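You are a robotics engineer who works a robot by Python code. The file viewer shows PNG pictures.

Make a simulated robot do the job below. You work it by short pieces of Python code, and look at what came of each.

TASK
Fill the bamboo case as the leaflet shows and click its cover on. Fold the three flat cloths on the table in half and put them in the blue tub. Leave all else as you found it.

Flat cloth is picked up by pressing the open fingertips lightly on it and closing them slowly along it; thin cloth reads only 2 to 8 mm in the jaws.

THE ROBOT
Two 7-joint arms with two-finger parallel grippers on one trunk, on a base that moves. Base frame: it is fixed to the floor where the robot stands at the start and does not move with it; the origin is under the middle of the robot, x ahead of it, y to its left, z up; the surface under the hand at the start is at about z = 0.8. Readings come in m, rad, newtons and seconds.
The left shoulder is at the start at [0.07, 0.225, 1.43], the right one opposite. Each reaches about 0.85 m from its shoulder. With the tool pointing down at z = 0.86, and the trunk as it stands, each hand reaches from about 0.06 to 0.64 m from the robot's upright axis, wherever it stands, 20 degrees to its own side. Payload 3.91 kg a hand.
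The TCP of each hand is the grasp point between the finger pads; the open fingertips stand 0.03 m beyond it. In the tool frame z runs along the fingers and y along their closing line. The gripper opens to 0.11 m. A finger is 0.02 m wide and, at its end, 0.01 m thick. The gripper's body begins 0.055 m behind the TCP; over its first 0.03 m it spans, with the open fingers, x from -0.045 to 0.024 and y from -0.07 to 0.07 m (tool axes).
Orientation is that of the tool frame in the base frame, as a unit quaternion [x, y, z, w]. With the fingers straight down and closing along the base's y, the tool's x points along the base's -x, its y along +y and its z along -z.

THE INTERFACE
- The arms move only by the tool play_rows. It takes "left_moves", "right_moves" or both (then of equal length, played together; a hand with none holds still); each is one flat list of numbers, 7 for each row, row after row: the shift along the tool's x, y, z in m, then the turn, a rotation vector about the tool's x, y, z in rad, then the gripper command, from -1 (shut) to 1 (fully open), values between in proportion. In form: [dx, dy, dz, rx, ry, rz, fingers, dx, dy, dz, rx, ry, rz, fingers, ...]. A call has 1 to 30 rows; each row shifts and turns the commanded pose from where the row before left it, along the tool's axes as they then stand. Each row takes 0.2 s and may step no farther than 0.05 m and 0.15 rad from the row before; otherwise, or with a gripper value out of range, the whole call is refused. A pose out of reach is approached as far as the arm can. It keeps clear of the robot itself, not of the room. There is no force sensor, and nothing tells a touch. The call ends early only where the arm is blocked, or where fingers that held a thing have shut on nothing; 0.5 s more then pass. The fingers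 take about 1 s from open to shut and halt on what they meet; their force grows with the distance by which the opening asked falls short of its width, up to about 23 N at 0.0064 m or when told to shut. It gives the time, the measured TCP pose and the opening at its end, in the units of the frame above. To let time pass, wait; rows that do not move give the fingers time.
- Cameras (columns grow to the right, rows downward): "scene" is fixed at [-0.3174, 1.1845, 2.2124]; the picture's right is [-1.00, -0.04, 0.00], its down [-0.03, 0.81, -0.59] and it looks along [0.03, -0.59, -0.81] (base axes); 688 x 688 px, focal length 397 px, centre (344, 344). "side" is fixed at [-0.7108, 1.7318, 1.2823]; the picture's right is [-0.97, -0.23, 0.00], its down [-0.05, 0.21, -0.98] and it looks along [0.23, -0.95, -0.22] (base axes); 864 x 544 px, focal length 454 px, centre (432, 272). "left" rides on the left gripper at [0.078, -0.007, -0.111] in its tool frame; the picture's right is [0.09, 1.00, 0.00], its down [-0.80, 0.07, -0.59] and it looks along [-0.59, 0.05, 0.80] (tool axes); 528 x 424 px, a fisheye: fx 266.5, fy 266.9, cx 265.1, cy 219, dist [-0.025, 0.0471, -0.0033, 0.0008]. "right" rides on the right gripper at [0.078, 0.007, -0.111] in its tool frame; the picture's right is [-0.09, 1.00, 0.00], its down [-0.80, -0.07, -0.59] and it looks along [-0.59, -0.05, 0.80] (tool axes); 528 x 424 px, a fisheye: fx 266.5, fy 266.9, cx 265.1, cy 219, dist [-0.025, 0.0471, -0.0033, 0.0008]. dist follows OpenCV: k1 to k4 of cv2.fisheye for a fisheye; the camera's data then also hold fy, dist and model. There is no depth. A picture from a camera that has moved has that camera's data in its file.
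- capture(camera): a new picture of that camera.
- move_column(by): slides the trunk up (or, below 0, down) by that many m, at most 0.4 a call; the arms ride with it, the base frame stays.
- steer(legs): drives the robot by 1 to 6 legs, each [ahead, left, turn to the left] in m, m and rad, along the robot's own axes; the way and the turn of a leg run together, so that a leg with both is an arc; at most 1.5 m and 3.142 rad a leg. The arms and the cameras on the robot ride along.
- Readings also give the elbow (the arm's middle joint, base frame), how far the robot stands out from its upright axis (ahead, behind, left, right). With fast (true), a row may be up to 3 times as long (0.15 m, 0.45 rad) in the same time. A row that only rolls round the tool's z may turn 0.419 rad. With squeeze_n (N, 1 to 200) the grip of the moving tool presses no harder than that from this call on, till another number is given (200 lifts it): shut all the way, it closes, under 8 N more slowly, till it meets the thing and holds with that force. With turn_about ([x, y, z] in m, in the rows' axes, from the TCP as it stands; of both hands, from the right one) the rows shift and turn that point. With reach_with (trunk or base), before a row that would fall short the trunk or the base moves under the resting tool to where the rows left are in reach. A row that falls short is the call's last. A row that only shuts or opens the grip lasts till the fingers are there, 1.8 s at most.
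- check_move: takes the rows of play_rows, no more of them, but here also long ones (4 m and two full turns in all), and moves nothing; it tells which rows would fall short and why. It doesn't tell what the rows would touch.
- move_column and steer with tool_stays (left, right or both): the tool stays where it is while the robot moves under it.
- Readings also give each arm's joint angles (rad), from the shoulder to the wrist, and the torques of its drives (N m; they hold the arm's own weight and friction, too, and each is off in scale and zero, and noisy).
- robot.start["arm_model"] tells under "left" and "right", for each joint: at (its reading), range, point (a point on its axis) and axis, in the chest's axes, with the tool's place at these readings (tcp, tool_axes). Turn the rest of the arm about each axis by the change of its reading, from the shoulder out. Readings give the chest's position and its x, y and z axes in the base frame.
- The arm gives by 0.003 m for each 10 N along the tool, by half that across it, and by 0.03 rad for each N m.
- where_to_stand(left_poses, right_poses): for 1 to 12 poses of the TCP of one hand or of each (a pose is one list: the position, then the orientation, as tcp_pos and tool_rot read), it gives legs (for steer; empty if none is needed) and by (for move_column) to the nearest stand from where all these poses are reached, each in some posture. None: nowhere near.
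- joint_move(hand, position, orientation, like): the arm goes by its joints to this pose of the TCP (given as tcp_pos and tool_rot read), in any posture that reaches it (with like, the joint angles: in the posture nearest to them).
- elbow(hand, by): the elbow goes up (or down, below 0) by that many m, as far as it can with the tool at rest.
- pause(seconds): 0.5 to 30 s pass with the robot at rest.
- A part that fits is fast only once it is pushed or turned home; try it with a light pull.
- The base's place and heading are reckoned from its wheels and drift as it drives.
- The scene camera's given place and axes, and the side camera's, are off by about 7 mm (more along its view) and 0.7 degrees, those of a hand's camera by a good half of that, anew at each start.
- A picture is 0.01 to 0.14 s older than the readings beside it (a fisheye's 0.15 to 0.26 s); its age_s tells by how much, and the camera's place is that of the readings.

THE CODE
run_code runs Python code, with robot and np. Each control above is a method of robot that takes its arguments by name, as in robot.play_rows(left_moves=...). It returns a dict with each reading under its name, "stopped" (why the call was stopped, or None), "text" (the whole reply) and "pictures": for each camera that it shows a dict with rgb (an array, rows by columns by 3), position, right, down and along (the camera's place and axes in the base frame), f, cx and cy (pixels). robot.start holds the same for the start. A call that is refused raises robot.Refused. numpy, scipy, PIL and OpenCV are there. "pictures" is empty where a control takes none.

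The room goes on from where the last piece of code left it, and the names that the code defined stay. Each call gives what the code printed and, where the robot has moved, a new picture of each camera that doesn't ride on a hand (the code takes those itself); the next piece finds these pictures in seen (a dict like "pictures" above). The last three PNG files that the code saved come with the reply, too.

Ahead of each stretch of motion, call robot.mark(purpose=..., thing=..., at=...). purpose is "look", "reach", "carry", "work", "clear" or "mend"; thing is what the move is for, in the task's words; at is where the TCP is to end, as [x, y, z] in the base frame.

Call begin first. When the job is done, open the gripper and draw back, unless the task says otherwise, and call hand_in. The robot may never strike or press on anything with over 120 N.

Request:
begin()

```text
The code runs in /workdir/runs/start0.
clock: 0.0
left_tcp_pos: [0.4321, 0.4539, 0.9874]
left_tool_rot: [0.0, 1.0, -0.001, -0.001]
left_width: 0.1099
left_joint angles: [0.129, 0.089, 0.545, 1.588, 0.051, -1.744, -0.6]
left_joint torques: [10.52, 6.5, -0.34, 8.99, 0.19, 0.04, 0.11]
left_elbow: [0.126, 0.262, 1.137]
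right_tcp_pos: [0.4436, -0.0044, 1.0431]
right_tool_rot: [0.0, 1.0, -0.001, -0.001]
right_width: 0.1099
right_joint angles: [0.187, -0.096, -0.543, 1.681, 0.047, -1.887, 0.506]
right_joint torques: [9.12, -4.49, -0.21, 10.16, 0.01, 0.06, -0.07]
right_elbow: [0.142, -0.186, 1.141]
trunk travel left (down, up): [-0.925, 0.015]
robot x, y, heading: [0.0005, 0.002, -0.0]
stands out: [0.49, 0.26, 0.52, 0.28]
chest position: [0.0045, 0.0021, 1.4301]
chest axes: [[1.0, 0.0, -0.0032], [0.0, 1.0, -0.0014], [0.0032, 0.0014, 1.0]]
at 0 s; pictures: scene, side
```

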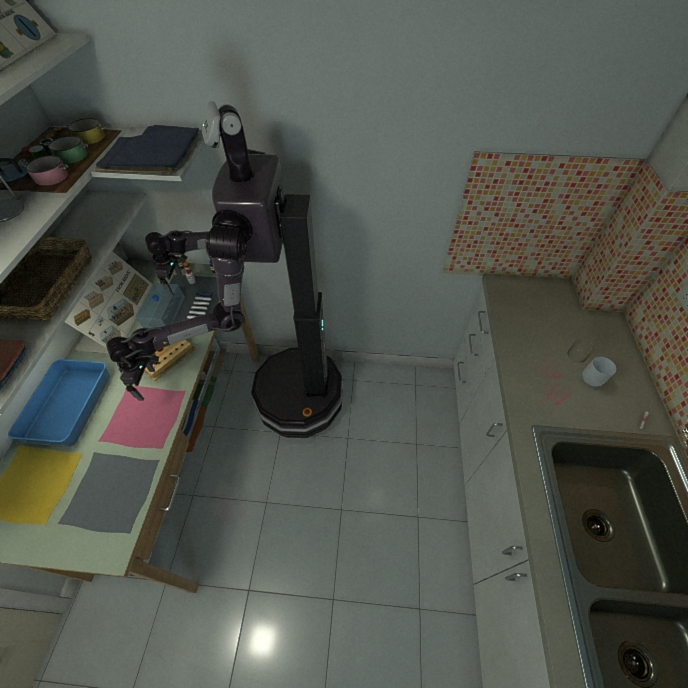

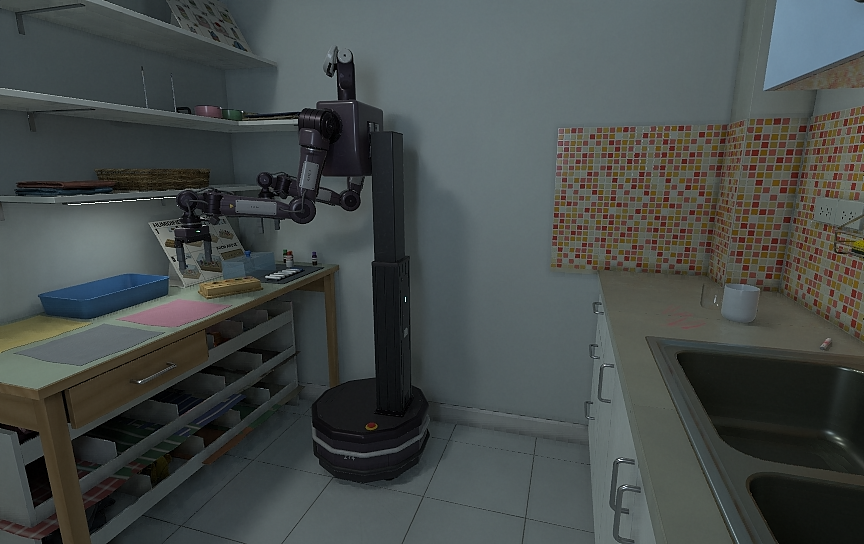

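```python
from PIL import Image
import cv2
print(robot.start.keys())
print(robot.start['text'])
print(robot.start['arm_model'])
L=robot.capture(camera='left'); R=robot.capture(camera='right')
print(L.keys()); print(L['text'])
pl=L['pictures']['left']; pr=R['pictures']['right']
print({k:v for k,v in pl.items() if k!='rgb'})
print({k:v for k,v in pr.items() if k!='rgb'})
def sv(p,name,s=2,box=None):
    im=Image.fromarray(p['rgb'] if isinstance(p,dict) else p)
    if box: im=im.crop(box)
    im=im.resize((int(im.width*s),int(im.height*s)),Image.LANCZOS); im.save(name)
sv(pl,'l.png');sv(pr,'r.png')
sc=robot.start['pictures']['scene']; sd=robot.start['pictures']['side']
sv(sc,'s.png',4,(0,220,260,580))
```

```text
dict_keys(['stopped', 'text', 'clock', 'left_tcp_pos', 'left_tool_rot', 'left_width', 'left_joint angles', 'left_joint torques', 'left_elbow', 'right_tcp_pos', 'right_tool_rot', 'right_width', 'right_joint angles', 'right_joint torques', 'right_elbow', 'trunk travel left (down, up)', 'robot x, y, heading', 'stands out', 'chest position', 'chest axes', 'pictures', 'arm_model'])
clock: 0.0
left_tcp_pos: [0.4321, 0.4539, 0.9874]
left_tool_rot: [0.0, 1.0, -0.001, -0.001]
left_width: 0.1099
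left_joint angles: [0.129, 0.089, 0.545, 1.588, 0.051, -1.744, -0.6]
left_joint torques: [10.52, 6.5, -0.34, 8.99, 0.19, 0.04, 0.11]
left_elbow: [0.126, 0.262, 1.137]
right_tcp_pos: [0.4436, -0.0044, 1.0431]
right_tool_rot: [0.0, 1.0, -0.001, -0.001]
right_width: 0.1099
right_joint angles: [0.187, -0.096, -0.543, 1.681, 0.047, -1.887, 0.506]
right_joint torques: [9.12, -4.49, -0.21, 10.16, 0.01, 0.06, -0.07]
right_elbow: [0.142, -0.186, 1.141]
trunk travel left (down, up): [-0.925, 0.015]
robot x, y, heading: [0.0005, 0.002, -0.0]
stands out: [0.49, 0.26, 0.52, 0.28]
chest position: [0.0045, 0.0021, 1.4301]
chest axes: [[1.0, 0.0, -0.0032], [0.0, 1.0, -0.0014], [0.0032, 0.0014, 1.0]]
{'left': {'at': [0.12985, 0.08866, 0.54507, 1.58738, 0.05027, -1.74271, -0.60109], 'range': [[-1.15192, 2.96706], [-0.40143, 2.56563], [-2.56563, 2.56563], [0.03491, 2.51327], [-1.46608, 1.46608], [-2.00713, 2.00713], [-3.00197, 3.00197]], 'point': [[0.0655, 0.1529, 0.0006], [0.0655, 0.2229, 0.0007], [0.0774, 0.231, -0.0881], [0.1219, 0.2602, -0.2922], [0.364, 0.4089, -0.2618], [0.4249, 0.4507, -0.2486], [0.4251, 0.4508, -0.3036]], 'axis': [[0.0, -1.0, -0.0014], [0.9912, -0.0002, 0.1326], [-0.132, -0.0899, 0.9872], [0.524, -0.8517, -0.0075], [-0.146, -0.0985, 0.9844], [0.5654, -0.8248, 0.0013], [-0.005, -0.0018, 1.0]], 'slides': [False, False, False, False, False, False, False], 'tcp': [0.4258, 0.451, -0.4386], 'tool_axes': [[-1.0, 0.0002, -0.005], [0.0002, 1.0, 0.0018], [0.005, 0.0018, -1.0]]}, 'right': {'at': [0.1864, -0.09582, -0.54227, 1.68005, 0.0466, -1.8874, 0.50562], 'range': [[-1.15192, 2.96706], [-0.40143, 2.56563], [-2.56563, 2.56563], [0.03491, 2.51327], [-1.46608, 1.46608], [-2.00713, 2.00713], [-3.00197, 3.00197]], 'point': [[0.0655, -0.1571, 0.0002], [0.0655, -0.2271, 0.0001],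 [0.0824, -0.2183, -0.0879], [0.1384, -0.1877, -0.2889], [0.3738, -0.0422, -0.2178], [0.436, -0.0077, -0.1941], [0.4363, -0.0076, -0.2491]], 'axis': [[0.0, -1.0, -0.0014], [-0.9821, 0.0003, -0.1885], [0.1876, 0.097, -0.9774], [0.5223, -0.8526, 0.0156], [0.2773, 0.1525, -0.9486], [0.4842, -0.875, 0.0009], [0.0051, 0.0018, -1.0]], 'slides': [False, False, False, False, False, False, False], 'tcp': [0.437, -0.0074, -0.3841], 'tool_axes': [[-1.0, 0.0002, -0.0051], [0.0002, 1.0, 0.0018], [0.0051, 0.0018, -1.0]]}}
dict_keys(['stopped', 'text', 'taken', 'pictures'])
taken
{'position': array([0.355 , 0.4475, 1.0991]), 'right': array([-8.730e-02,  9.961e-01, -7.000e-04]), 'down': array([0.8012, 0.0706, 0.5942]), 'along': array([ 0.592 ,  0.0513, -0.8043]), 'f': 266.5, 'cx': 265.1, 'cy': 219.0, 'fy': 266.9, 'dist': array([-0.025 ,  0.0471, -0.0033,  0.0008]), 'model': 'fisheye', 'age_s': 0.163}
{'position': array([0.366 , 0.0029, 1.1544]), 'right': array([ 8.860e-02,  9.961e-01, -6.000e-04]), 'down': array([ 0.8011, -0.0708,  0.5944]), 'along': array([ 0.592 , -0.0531, -0.8041]), 'f': 266.5, 'cx': 265.1, 'cy': 219.0, 'fy': 266.9, 'dist': array([-0.025 ,  0.0471, -0.0033,  0.0008]), 'model': 'fisheye', 'age_s': 0.2}
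at 0 s; pictures: l.png, r.png, s.png
```

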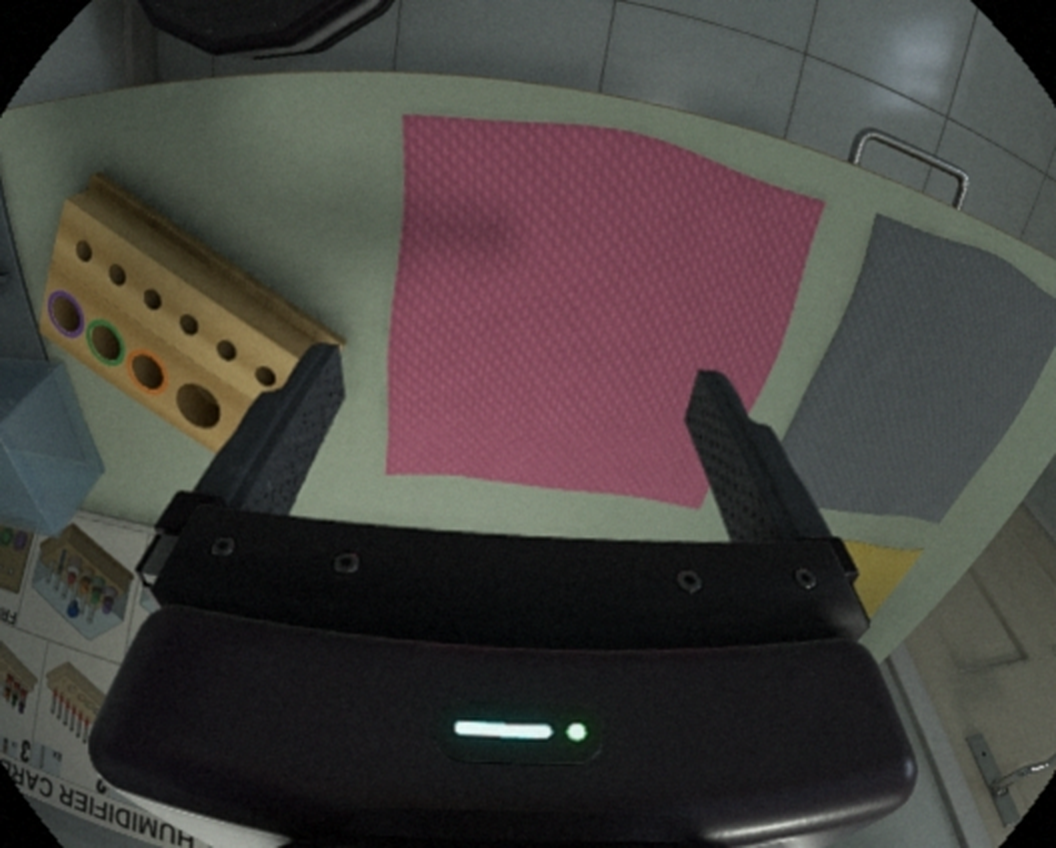

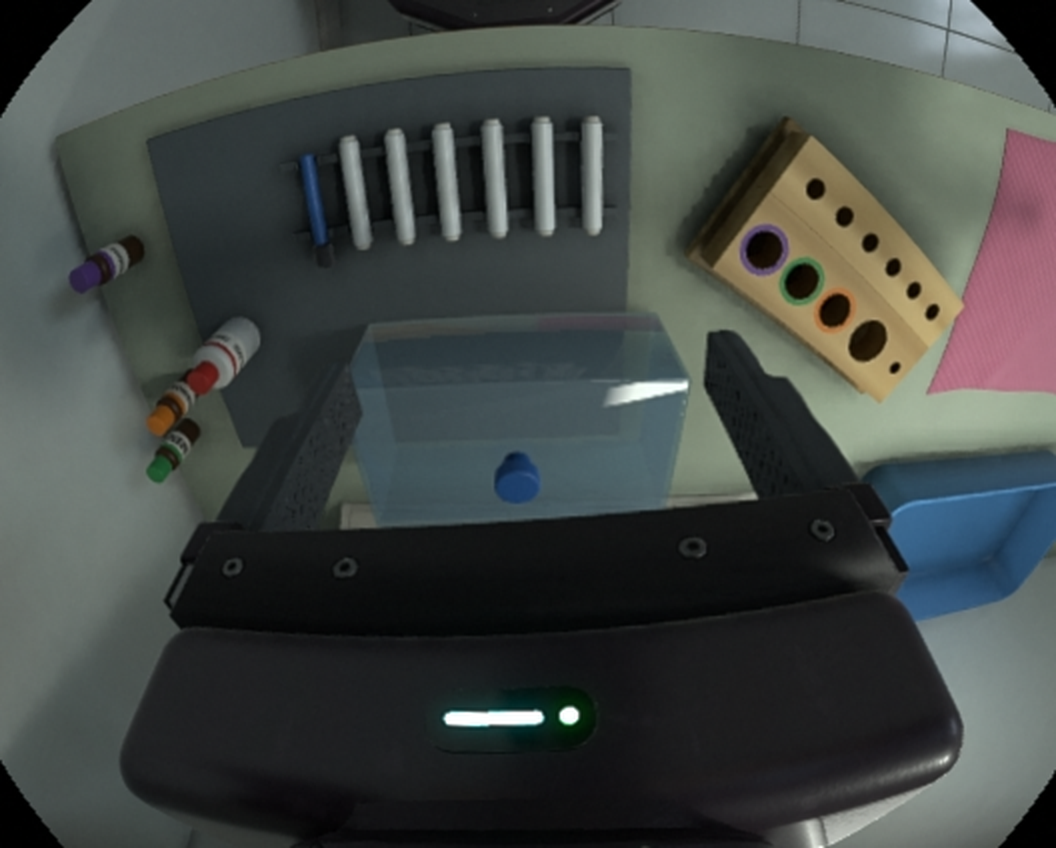

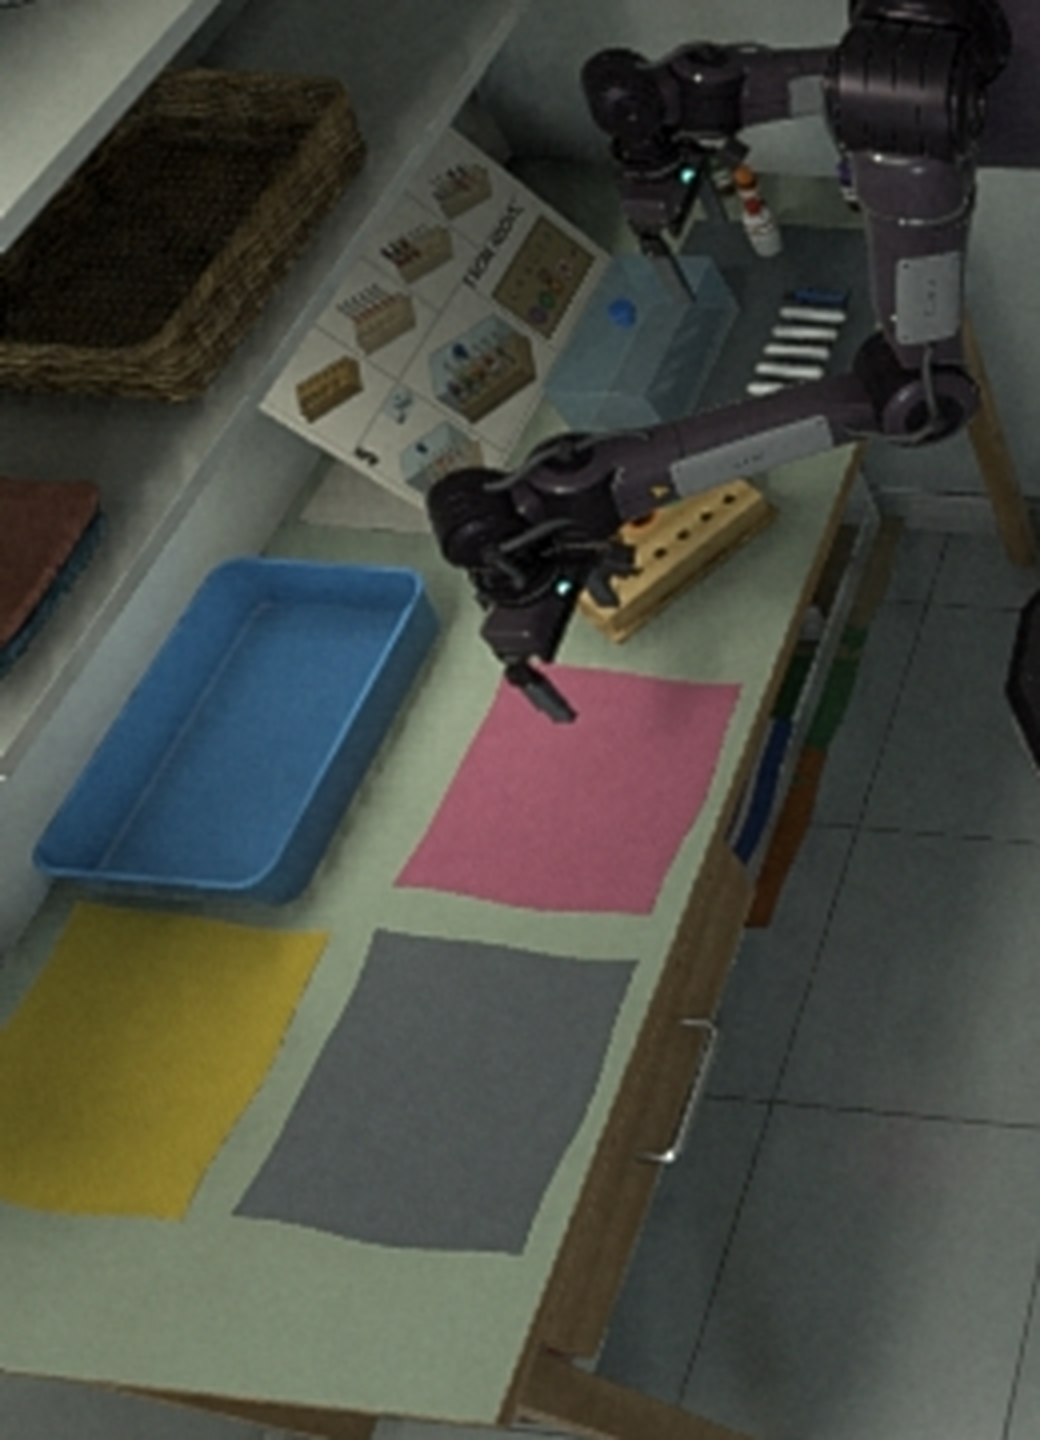

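```python
sv(sd,'sd.png',6,(130,170,350,320))
sv(sc,'s.png',8,(55,240,225,370))
im=Image.fromarray(pl['rgb']).crop((0,200,130,424)).rotate(180).resize((130*6,224*6),Image.LANCZOS); im.save('l.png')
print({k:v for k,v in sc.items() if k!='rgb'})
print({k:v for k,v in sd.items() if k!='rgb'})
```

```text
{'position': array([-0.3174,  1.1845,  2.2124]), 'right': array([-0.9991, -0.0427,  0.    ]), 'down': array([-0.0345,  0.8054, -0.5918]), 'along': array([ 0.0253, -0.5912, -0.8061]), 'f': 397.4, 'cx': 344.0, 'cy': 344.0, 'age_s': 0.108}
{'position': array([-0.7108,  1.7318,  1.2823]), 'right': array([-0.9721, -0.2347,  0.    ]), 'down': array([-0.051 ,  0.2113, -0.9761]), 'along': array([ 0.2291, -0.9488, -0.2174]), 'f': 454.2, 'cx': 432.0, 'cy': 272.0, 'age_s': 0.124}
at 0 s; pictures: sd.png, s.png, l.png
```

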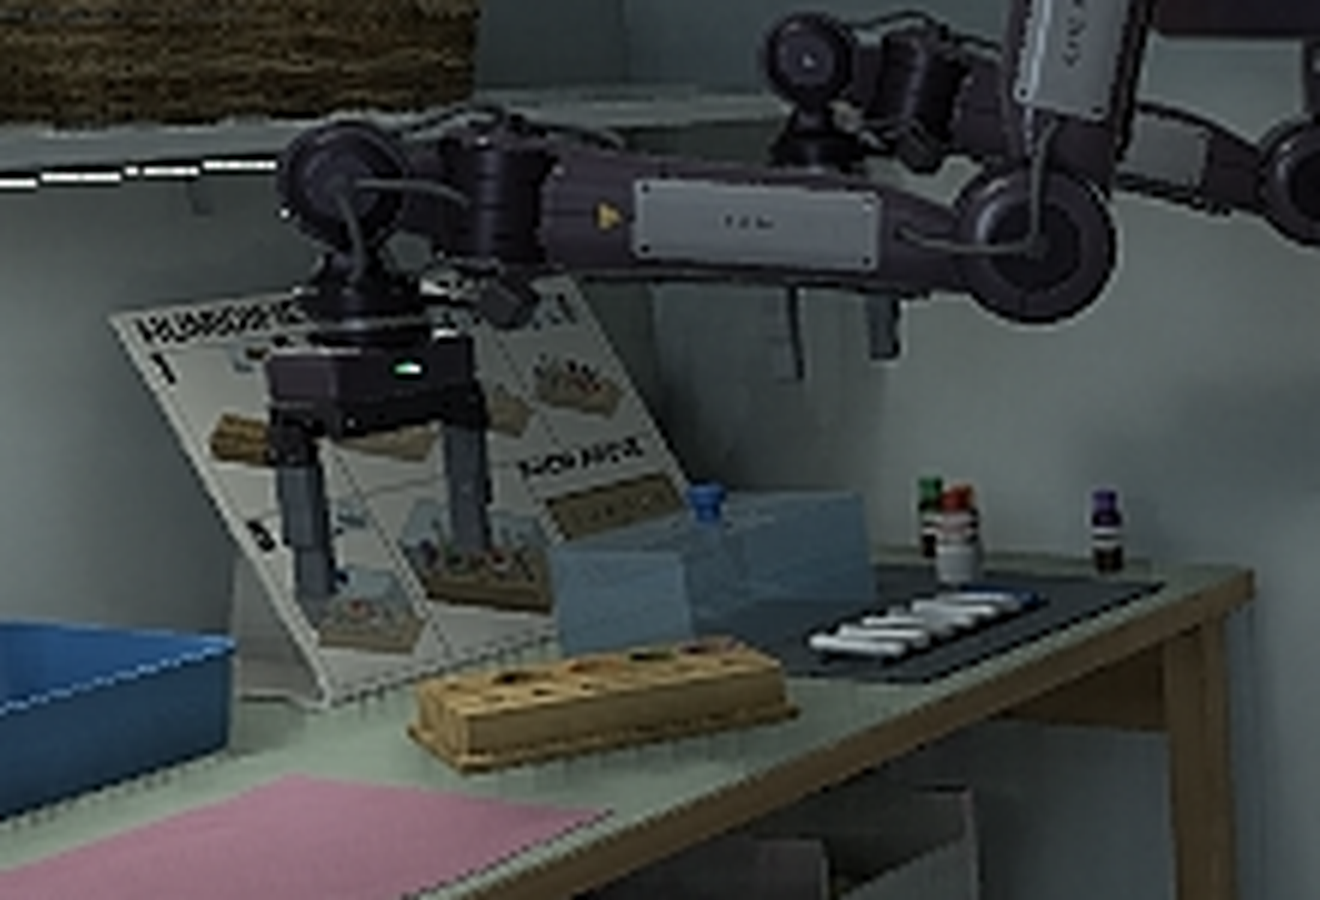

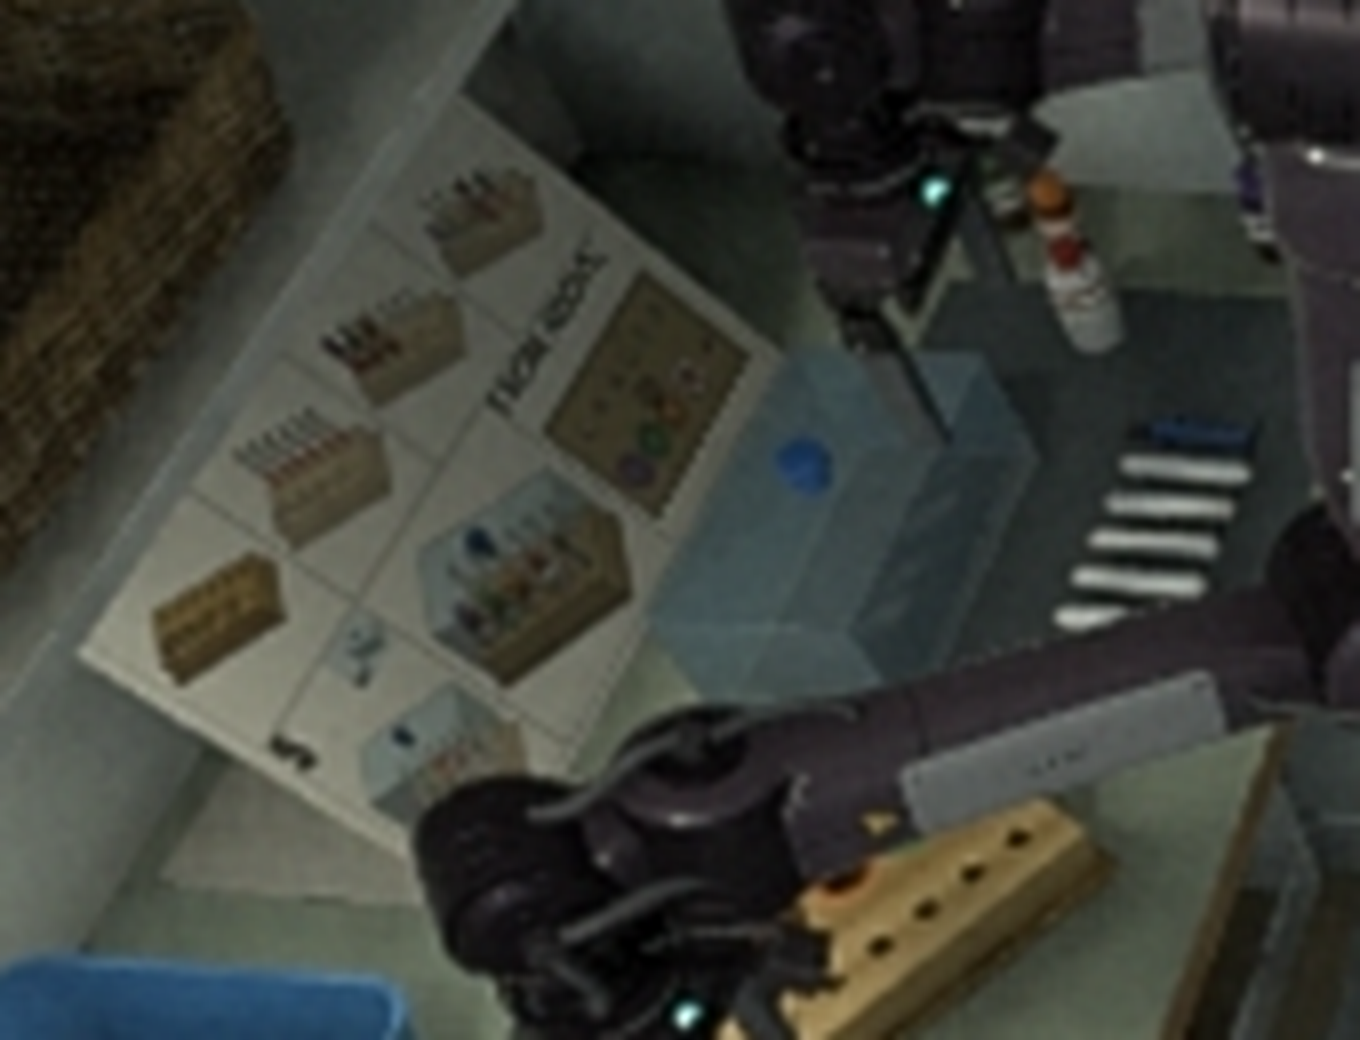

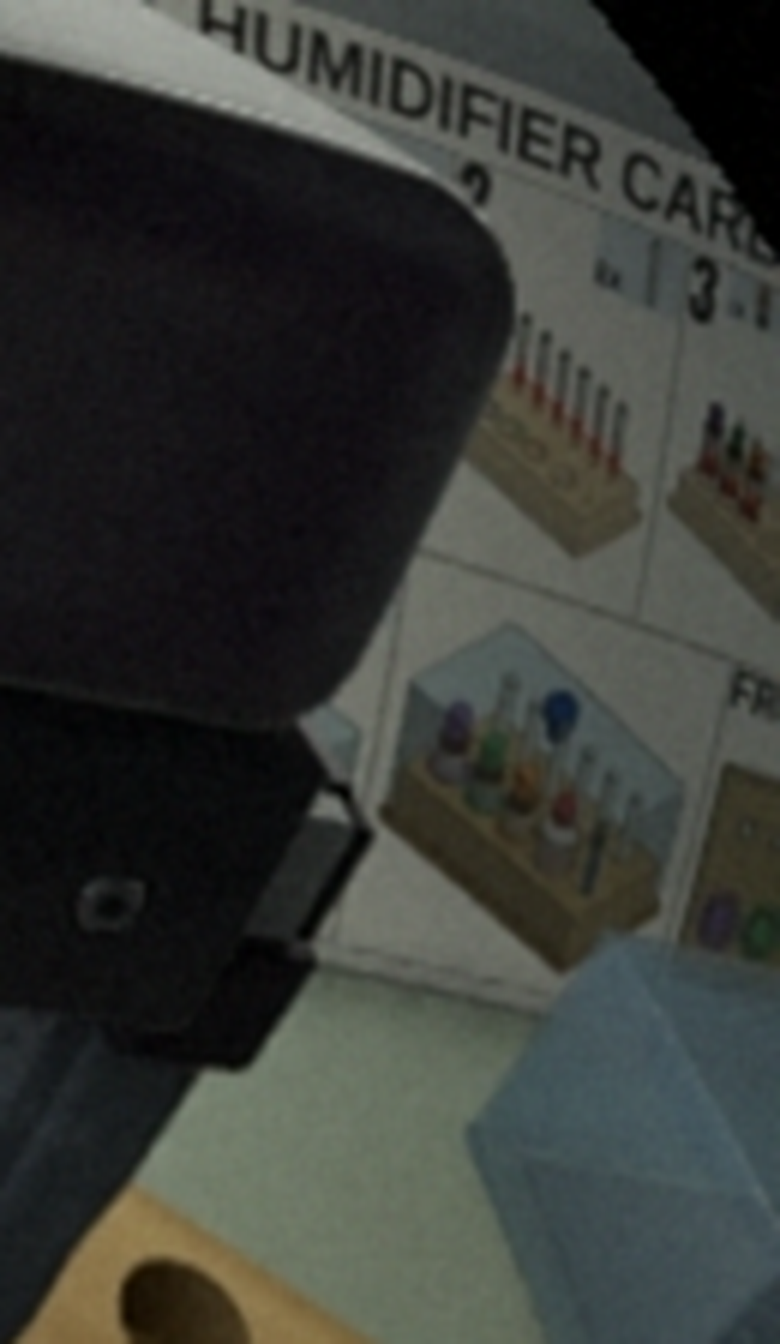

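```python
from scipy.spatial.transform import Rotation as Rot, Slerp
from scipy.optimize import least_squares
np.set_printoptions(precision=4,suppress=True,linewidth=150)
def cR(p):
    M=np.array([p['right'],p['down'],p['along']],float)
    U,_,V=np.linalg.svd(M); return U@V
def proj(p,X):
    X=np.asarray(X,float); c=(X-np.asarray(p['position']))@cR(p).T
    if p.get('model')=='fisheye':
        r=np.hypot(c[...,0],c[...,1]); th=np.arctan2(r,c[...,2]); k=p['dist']
        td=th*(1+k[0]*th**2+k[1]*th**4+k[2]*th**6+k[3]*th**8)
        s=td/np.maximum(r,1e-9)
        return np.stack([p['f']*c[...,0]*s+p['cx'],p['fy']*c[...,1]*s+p['cy']],-1)
    return np.stack([p['f']*c[...,0]/c[...,2]+p['cx'],p['f']*c[...,1]/c[...,2]+p['cy']],-1)
def ray(p,u,v):
    x=(u-p['cx'])/p['f']; y=(v-p['cy'])/p.get('fy',p['f'])
    if p.get('model')=='fisheye':
        td=np.hypot(x,y); th=td; k=p['dist']
        for _ in range(30): th=td/(1+k[0]*th**2+k[1]*th**4+k[2]*th**6+k[3]*th**8)
        d=np.array([x/max(td,1e-9)*np.sin(th),y/max(td,1e-9)*np.sin(th),np.cos(th)])
    else:
        d=np.array([x,y,1.]); d/=np.linalg.norm(d)
    return d@cR(p)
def onz(p,u,v,z):
    d=ray(p,u,v); o=np.asarray(p['position']); return o+d*(z-o[2])/d[2]
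def tri(*obs):
    A=np.zeros((3,3)); b=np.zeros(3)
    for p,u,v in obs:
        d=ray(p,u,v); M=np.eye(3)-np.outer(d,d); A+=M; b+=M@np.asarray(p['position'])
    X=np.linalg.solve(A,b)
    return X,[np.round(proj(p,X)-[u,v],1) for p,u,v in obs]
def top(p,z,xr,yr,res=0.001,name=None,grid=0.05,gain=1.0):
    # up = +x, left = +y
    xs=np.arange(xr[1],xr[0],-res); ys=np.arange(yr[1],yr[0],-res)
    X=np.stack(np.broadcast_arrays(xs[:,None],ys[None,:],z),-1)
    uv=proj(p,X).astype(np.float32)
    im=cv2.remap(p['rgb'],uv[...,0],uv[...,1],cv2.INTER_CUBIC)
    im=np.clip(im*float(gain),0,255).astype(np.uint8)
    if grid:
        ov=im.copy()
        for x in np.arange(np.ceil(xr[0]/grid)*grid,xr[1],grid):
            r=int(round((xr[1]-x)/res)); cv2.line(ov,(0,r),(im.shape[1],r),(255,255,0),1); cv2.putText(im,'%.3f'%x,(2,r-2),0,0.4,(255,255,0),1); cv2.putText(ov,'%.3f'%x,(2,r-2),0,0.4,(255,255,0),1)
        for y in np.arange(np.ceil(yr[0]/grid)*grid,yr[1],grid):
            c=int(round((yr[1]-y)/res)); cv2.line(ov,(c,0),(c,im.shape[0]),(255,255,0),1); cv2.putText(im,'%.3f'%y,(c+2,12),0,0.4,(255,255,0),1); cv2.putText(ov,'%.3f'%y,(c+2,12),0,0.4,(255,255,0),1)
        im=cv2.addWeighted(im,0.75,ov,0.25,0)
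    if name: Image.fromarray(im).save(name)
    return im
pl0,pr0,sc0,sd0=pl,pr,sc,sd
# pink corners
print(tri((pl,404/2,115/2),(pr,1008/2,129/2)))
print(tri((pl,387/2,473/2),(pr,928/2,393/2)))
print(tri((pl,404/2,115/2),(pr,1008/2,129/2),(sc,741/4,220+686/4)))
print('purple',tri((pl,65/2,313/2),(pr,764/2,249/2)))
print('green',tri((pl,105/2,343/2),(pr,802/2,281/2)))
print('big',tri((pl,198/2,405/2),(pr,868/2,340/2)))
print('h1',tri((pl,83/2,250/2),(pr,815/2,188/2)))
print('h6',tri((pl,265/2,376/2),(pr,932/2,312/2)))
top(sc,0.8,(0.15,0.95),(-0.5,1.3),0.0015,'s.png',0.1,1.4)
top(pr,0.8,(0.2,0.75),(-0.45,0.45),0.0007,'r.png',0.05,1.2)
top(pl,0.8,(0.2,0.75),(0.0,1.1),0.0008,'l.png',0.05,1.2);
```

```text
(array([0.3633, 0.3801, 0.7998]), [array([-0. , -2.9]), array([-0.2,  2. ])])
(array([0.6105, 0.3626, 0.8021]), [array([-0.1, -2.6]), array([0.4, 2. ])])
(array([0.3653, 0.3917, 0.7854]), [array([12.8, -1.5]), array([-1.9,  2.9]), array([ 1.3, -3.2])])
purple (array([0.4648, 0.1443, 0.8409]), [array([-0.3, -2.5]), array([0.3, 2.6])])
green (array([0.4872, 0.1755, 0.841 ]), [array([-0.2, -2.8]), array([0.4, 2.8])])
big (array([0.5333, 0.2426, 0.8402]), [array([-0.1, -2.8]), array([0.4, 2.4])])
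h1 (array([0.4229, 0.1774, 0.8404]), [array([-0.4, -2.7]), array([0.2, 2.6])])
h6 (array([0.509 , 0.3   , 0.8403]), [array([-0.1, -2.8]), array([0.3, 2.2])])
at 0 s; pictures: s.png, r.png, l.png
```

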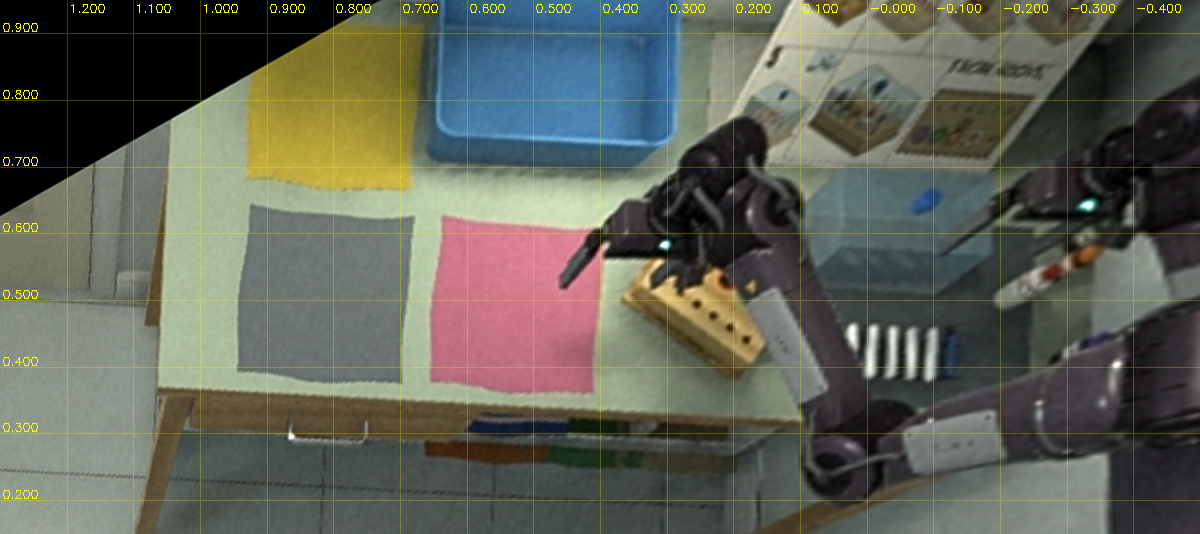

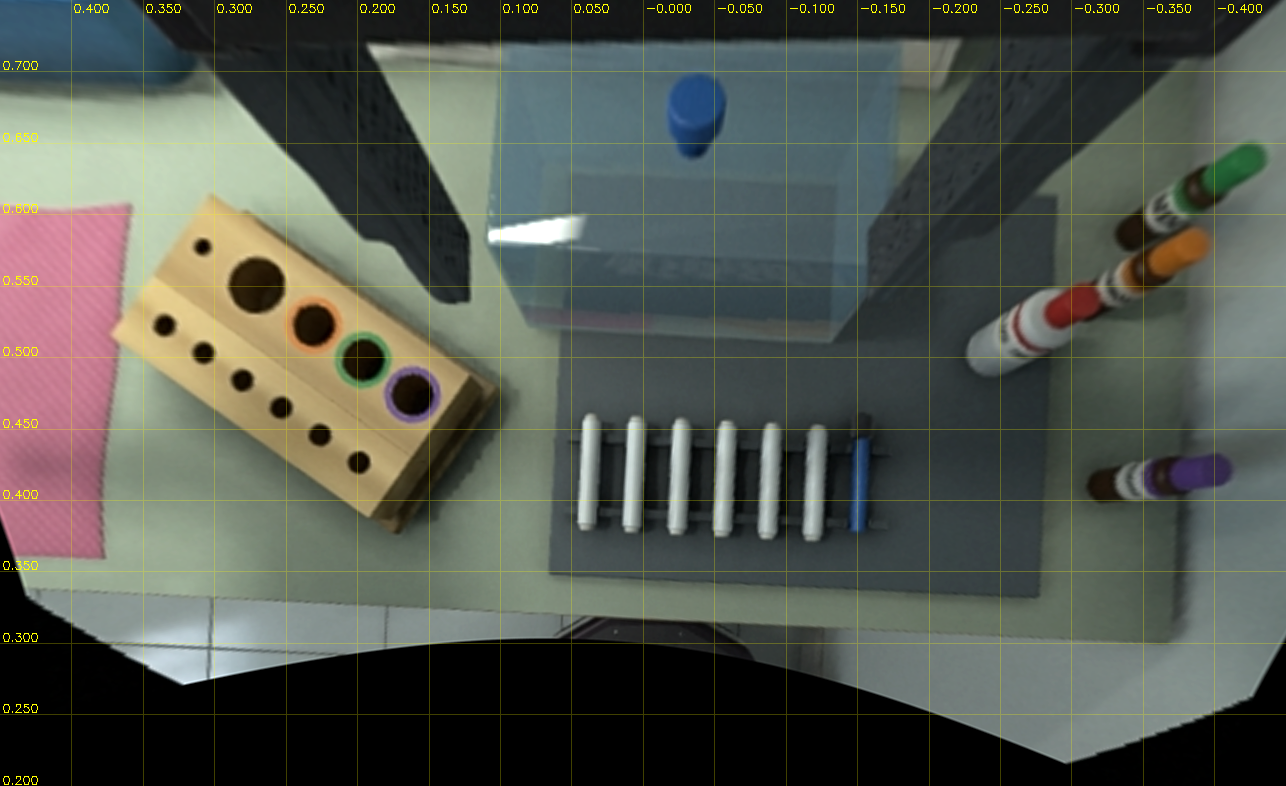

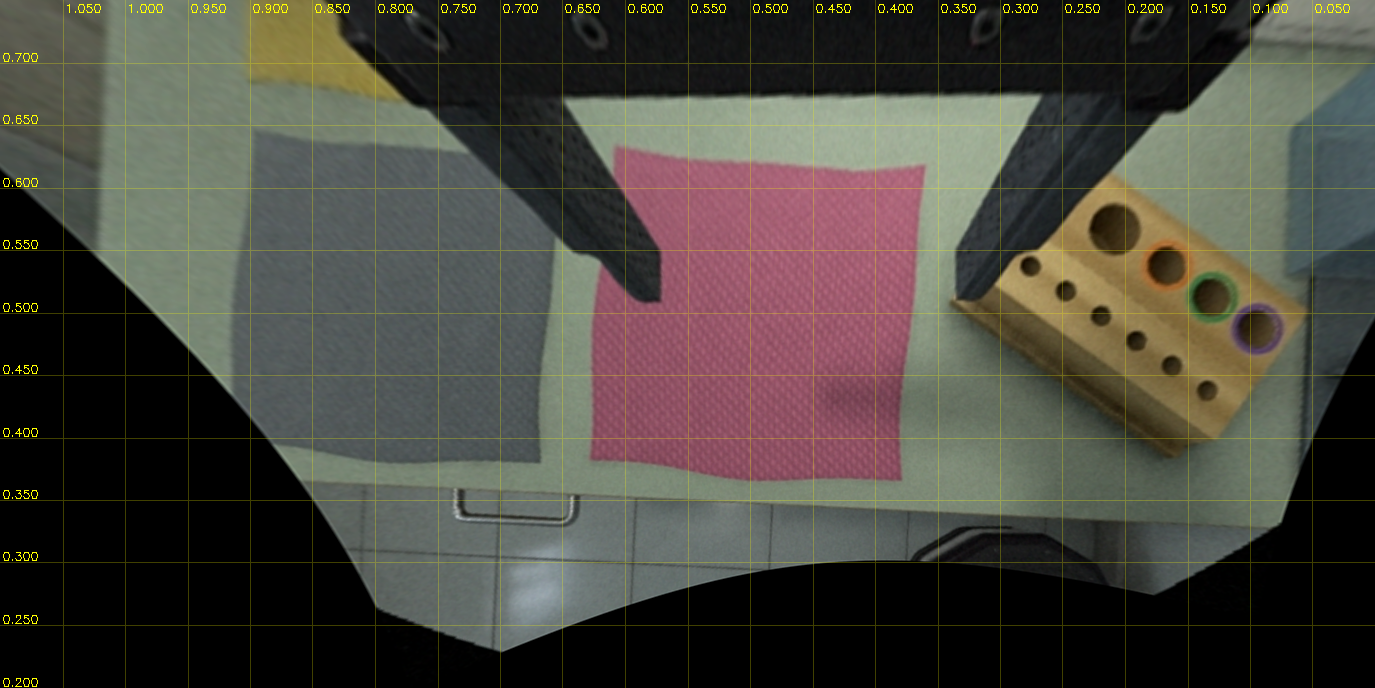

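```python
import time
sv(sd,'sd.png',3.2,(0,0,440,420))
sv(sc,'s.png',3.5,(0,0,350,400))
AM=robot.start['arm_model']
def fk(hand,q,full=False):
    m=AM[hand]; Rr=np.eye(3); t=np.zeros(3); pts=[]; axs=[]
    for i in range(7):
        a=np.array(m['axis'][i]); a=a/np.linalg.norm(a); p=np.array(m['point'][i])
        pts.append(Rr@p+t); axs.append(Rr@a)
        Ri=Rot.from_rotvec(a*(q[i]-m['at'][i])).as_matrix()
        t=Rr@(p-Ri@p)+t; Rr=Rr@Ri
    P=Rr@np.array(m['tcp'])+t; T=Rr@np.array(m['tool_axes']).T
    return (P,T,np.array(pts),np.array(axs)) if full else (P,T)
def ik(hand,P,T,chest,q0,it=200,yaw=0.):
    Rc=Rot.from_euler('z',yaw).as_matrix()
    P=Rc.T@(np.asarray(P)-np.asarray(chest)); T=Rc.T@T
    rg=np.array(AM[hand]['range']); lo=rg[:,0]+0.03; hi=rg[:,1]-0.03
    q0=np.clip(q0,lo+1e-3,hi-1e-3)
    def f(q):
        p,t=fk(hand,q); return np.r_[p-P,0.2*Rot.from_matrix(t@T.T).as_rotvec(),0.001*(q-q0)]
    r=least_squares(f,q0,bounds=(lo,hi),max_nfev=it)
    return r.x,np.linalg.norm(r.fun[:6])
def ori(az,tilt,roll=0):
    # fingers tilt (deg) from straight down toward azimuth az (deg); roll about tool z
    return (Rot.from_euler('z',az,degrees=True)*Rot.from_euler('y',-tilt,degrees=True)*Rot.from_quat([0,1,0,0])*Rot.from_euler('z',roll,degrees=True)).as_matrix()
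print(ori(0,45))
print(fk('right',robot.start['right_joint angles']))
```

```text
[[-0.7071  0.      0.7071]
 [ 0.      1.      0.    ]
 [-0.7071  0.     -0.7071]]
(array([ 0.4372, -0.007 , -0.3835]), array([[-1.    ,  0.0002,  0.0069],
       [ 0.0002,  1.    ,  0.0026],
       [-0.0069,  0.0026, -1.    ]]))
at 0 s; pictures: sd.png, s.png
```

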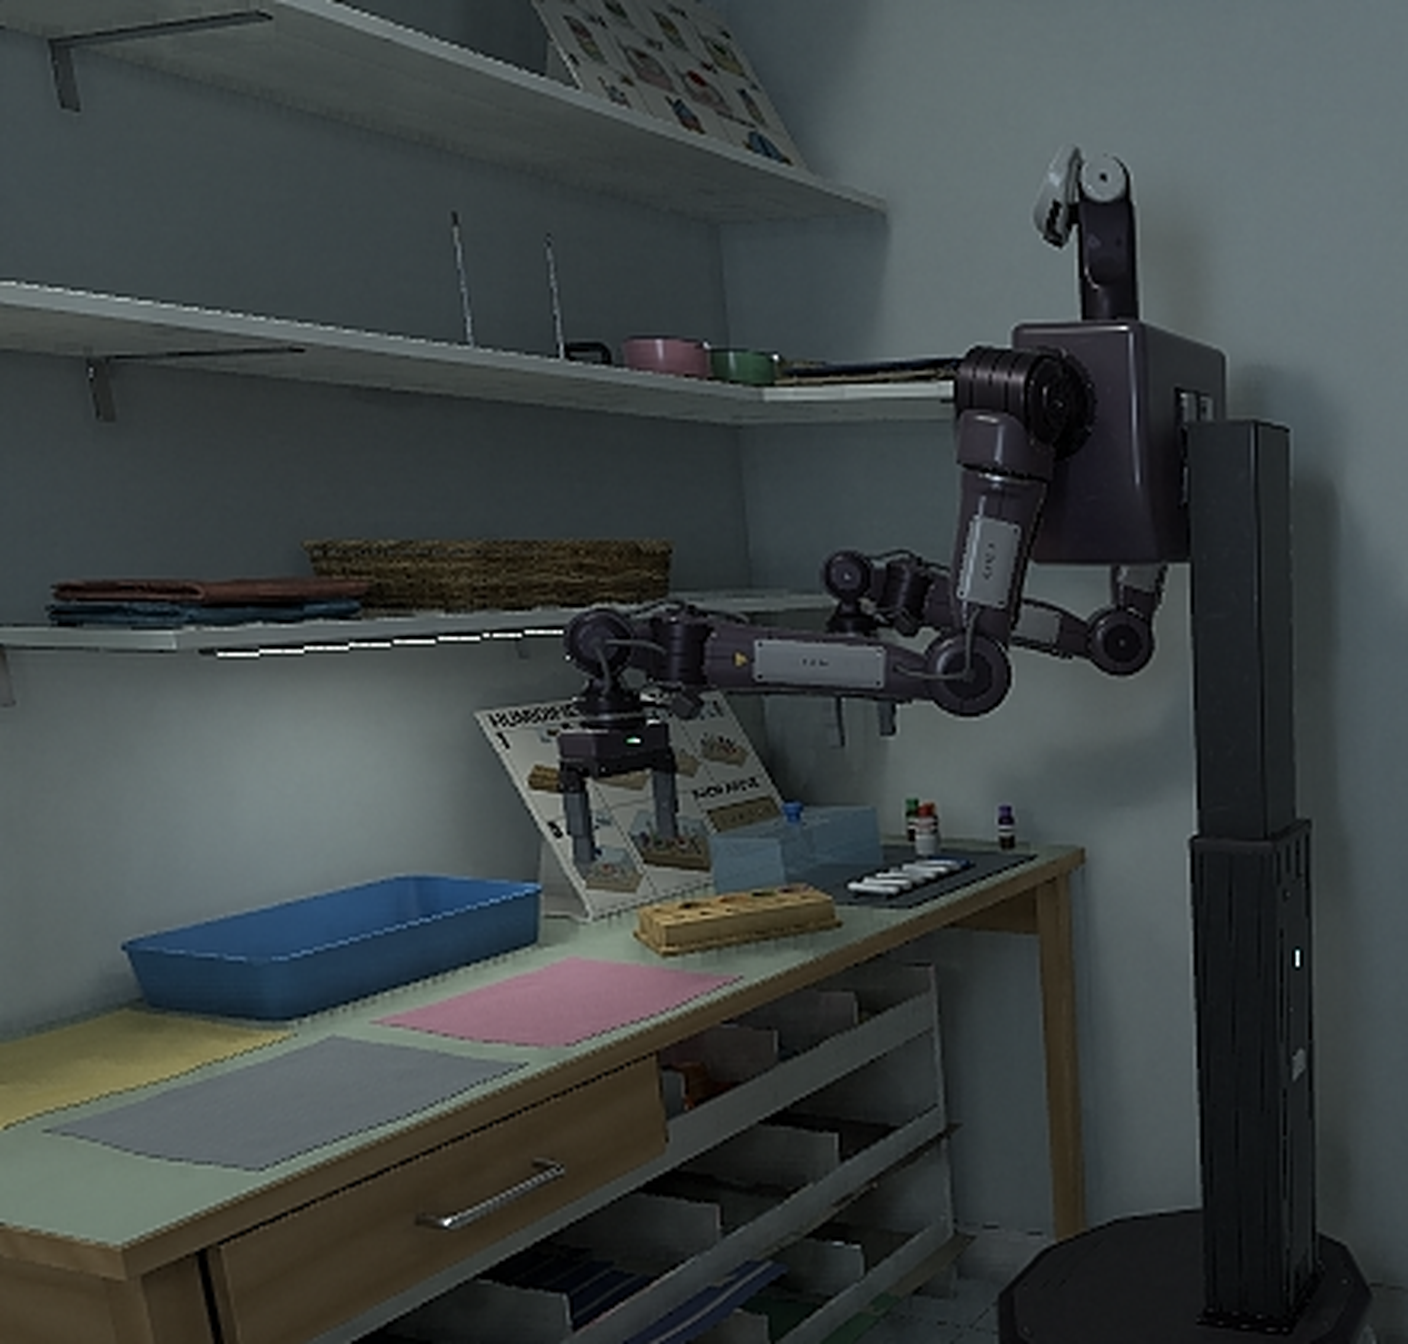

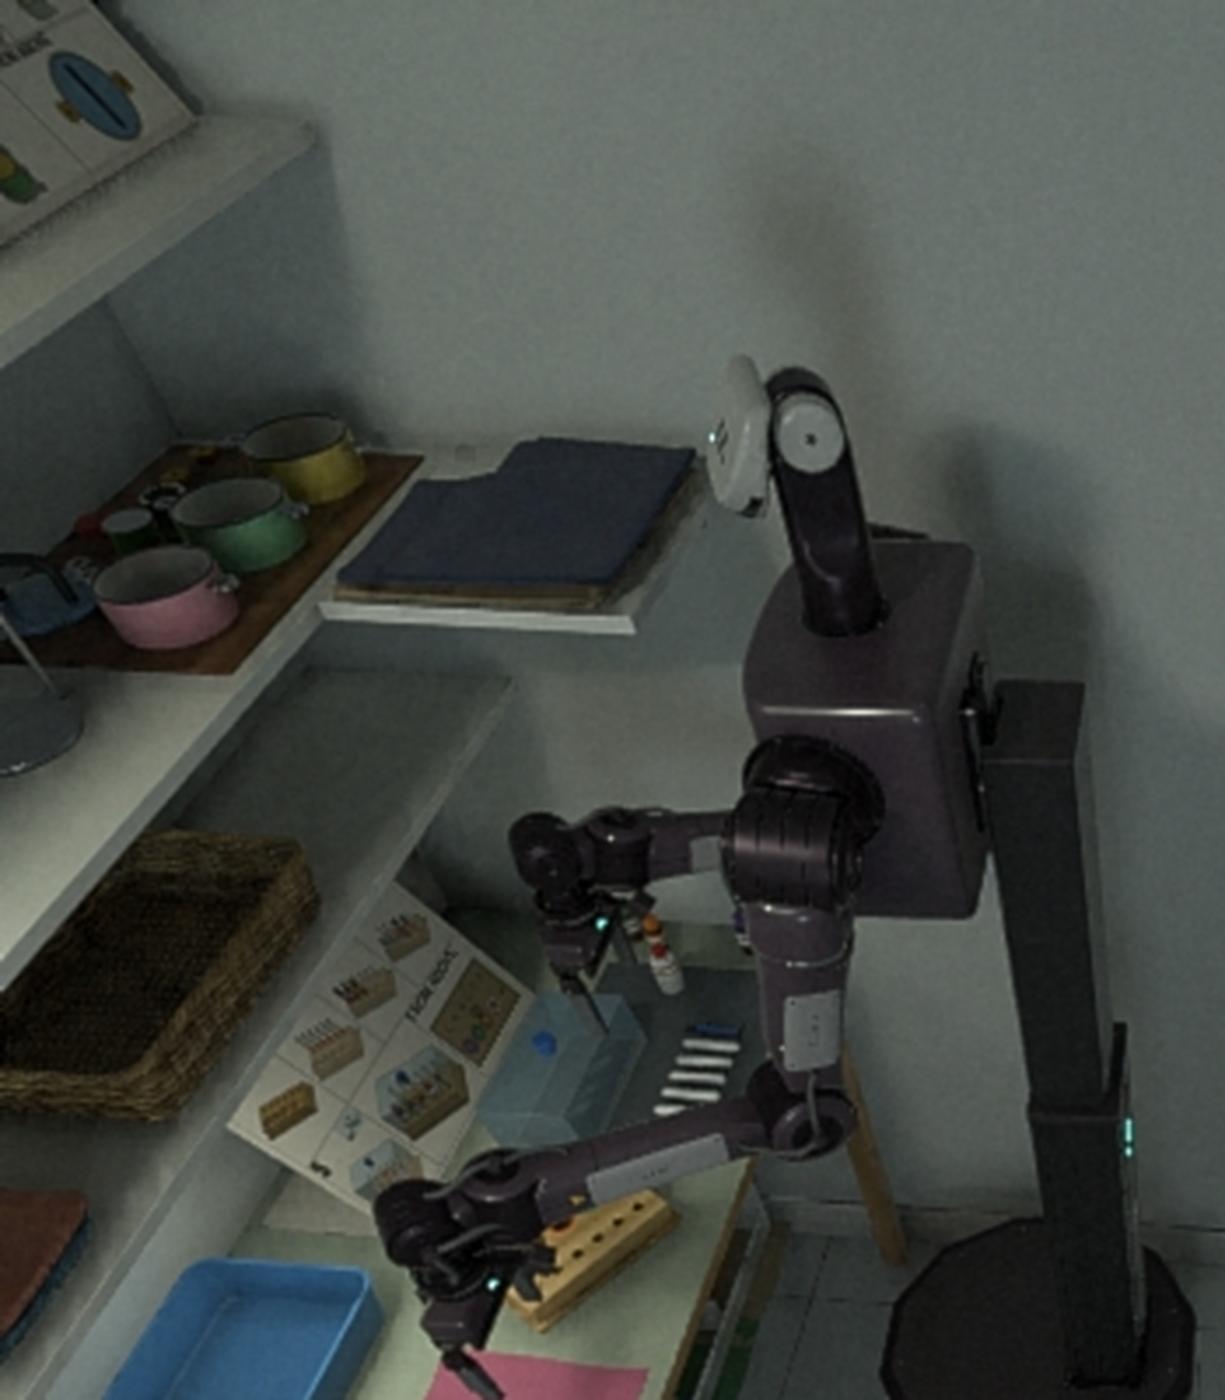

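```python
def plane(p,a,b):
    n=np.cross(ray(p,*a),ray(p,*b)); n/=np.linalg.norm(n); return n,n@np.asarray(p['position'])
def line2(p1,a1,b1,p2,a2,b2):
    n1,d1=plane(p1,a1,b1); n2,d2=plane(p2,a2,b2)
    for y in (-0.3,0.2,0.7):
        xz=np.linalg.solve([[n1[0],n1[2]],[n2[0],n2[2]]],[d1-n1[1]*y,d2-n2[1]*y]); print(y,xz)
print('low shelf'); line2(sd,(180/3.2,649/3.2),(820/3.2,605/3.2),sc,(513/3.5,688/3.5),(228/3.5,1125/3.5))
print('mid shelf'); line2(sd,(0,283/3.2),(765/3.2,389/3.2),sc,(322/3.5,603/3.5),(0,965/3.5))
print('inner corner',tri((sd,765/3.2,389/3.2),(sc,322/3.5,603/3.5)))
print('side shelf corner',onz(sc,632/3.5,618/3.5,1.46),onz(sc,715/3.5,455/3.5,1.46))
print('wall base',onz(sc,400,372,0),onz(sc,350,368,0),onz(sc,230,355,0))
print('leaflet TL',tri((sd,476/3.2,713/3.2),(sc,228/3.5,1127/3.5)))
print('knob',tri((sd,793/3.2,805/3.2),(sc,544/3.5,1041/3.5),(pr,517/2,483/2)))
print('knob',tri((sd,793/3.2,805/3.2),(pr,517/2,483/2)))
print('red cap',tri((sd,927/3.2,804/3.2),(pr,197/2,381/2)))
print('purple cap',tri((sd,1005/3.2,807/3.2),(pr,80/2,280/2)))
print('tub corners',tri((sd,541/3.2,884/3.2),(sc,419/4,220+572/4)),tri((sd,122/3.2,945/3.2),(sc,38/4,220+868/4)),tri((sd,275/3.2,960/3.2),(sc,262/4,220+885/4)),tri((sd,405/3.2,877/3.2),(sc,228/4,220+563/4)))
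sv(pr,'r.png',5,(120,40,330,150))
sv(pr,'l.png',6,(330,40,500,210))
```

```text
low shelf
-0.3 [0.6069 1.1987]
0.2 [0.633  1.1953]
0.7 [0.6592 1.1919]
mid shelf
-0.3 [0.5483 1.4886]
0.2 [0.5862 1.4869]
0.7 [0.624  1.4852]
inner corner (array([ 0.5626, -0.0255,  1.4858]), [array([-2.8, -0.2]), array([ 3.5, -0.9])])
side shelf corner [ 0.2916 -0.0492  1.46  ] [ 0.2924 -0.3743  1.46  ]
wall base [-0.6251 -0.226   0.    ] [-0.2961 -0.2431  0.    ] [ 0.519  -0.3129  0.    ]
leaflet TL (array([0.741 , 0.3053, 1.0893]), [array([0.3, 0. ]), array([-0.3,  0.1])])
knob (array([ 0.5669, -0.012 ,  0.9204]), [array([-2.5,  2.4]), array([ 1.8, -4.9]), array([ 9.2, -2.7])])
knob (array([ 0.561 , -0.0222,  0.9301]), [array([-0.1, -0.1]), array([-0.2, -0.4])])
red cap (array([ 0.484 , -0.2254,  0.899 ]), [array([-1.7,  0.2]), array([-4.5, -4. ])])
purple cap (array([ 0.4032, -0.3175,  0.8783]), [array([-1.6,  0.8]), array([-5.4, -2.6])])
tub corners (array([0.6603, 0.3443, 0.8939]), [array([-3.8, -0. ]), array([ 3.2, -1.5])]) (array([0.8707, 0.6623, 0.8921]), [array([-5.8, -0.3]), array([ 4.6, -2.4])]) (array([0.6675, 0.6695, 0.8918]), [array([-5.6, -0.1]), array([ 4.2, -2.4])]) (array([0.8586, 0.3411, 0.8914]), [array([-3.3, -0.1]), array([ 2.9, -1.3])])
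at 0 s; pictures: r.png, l.png
```

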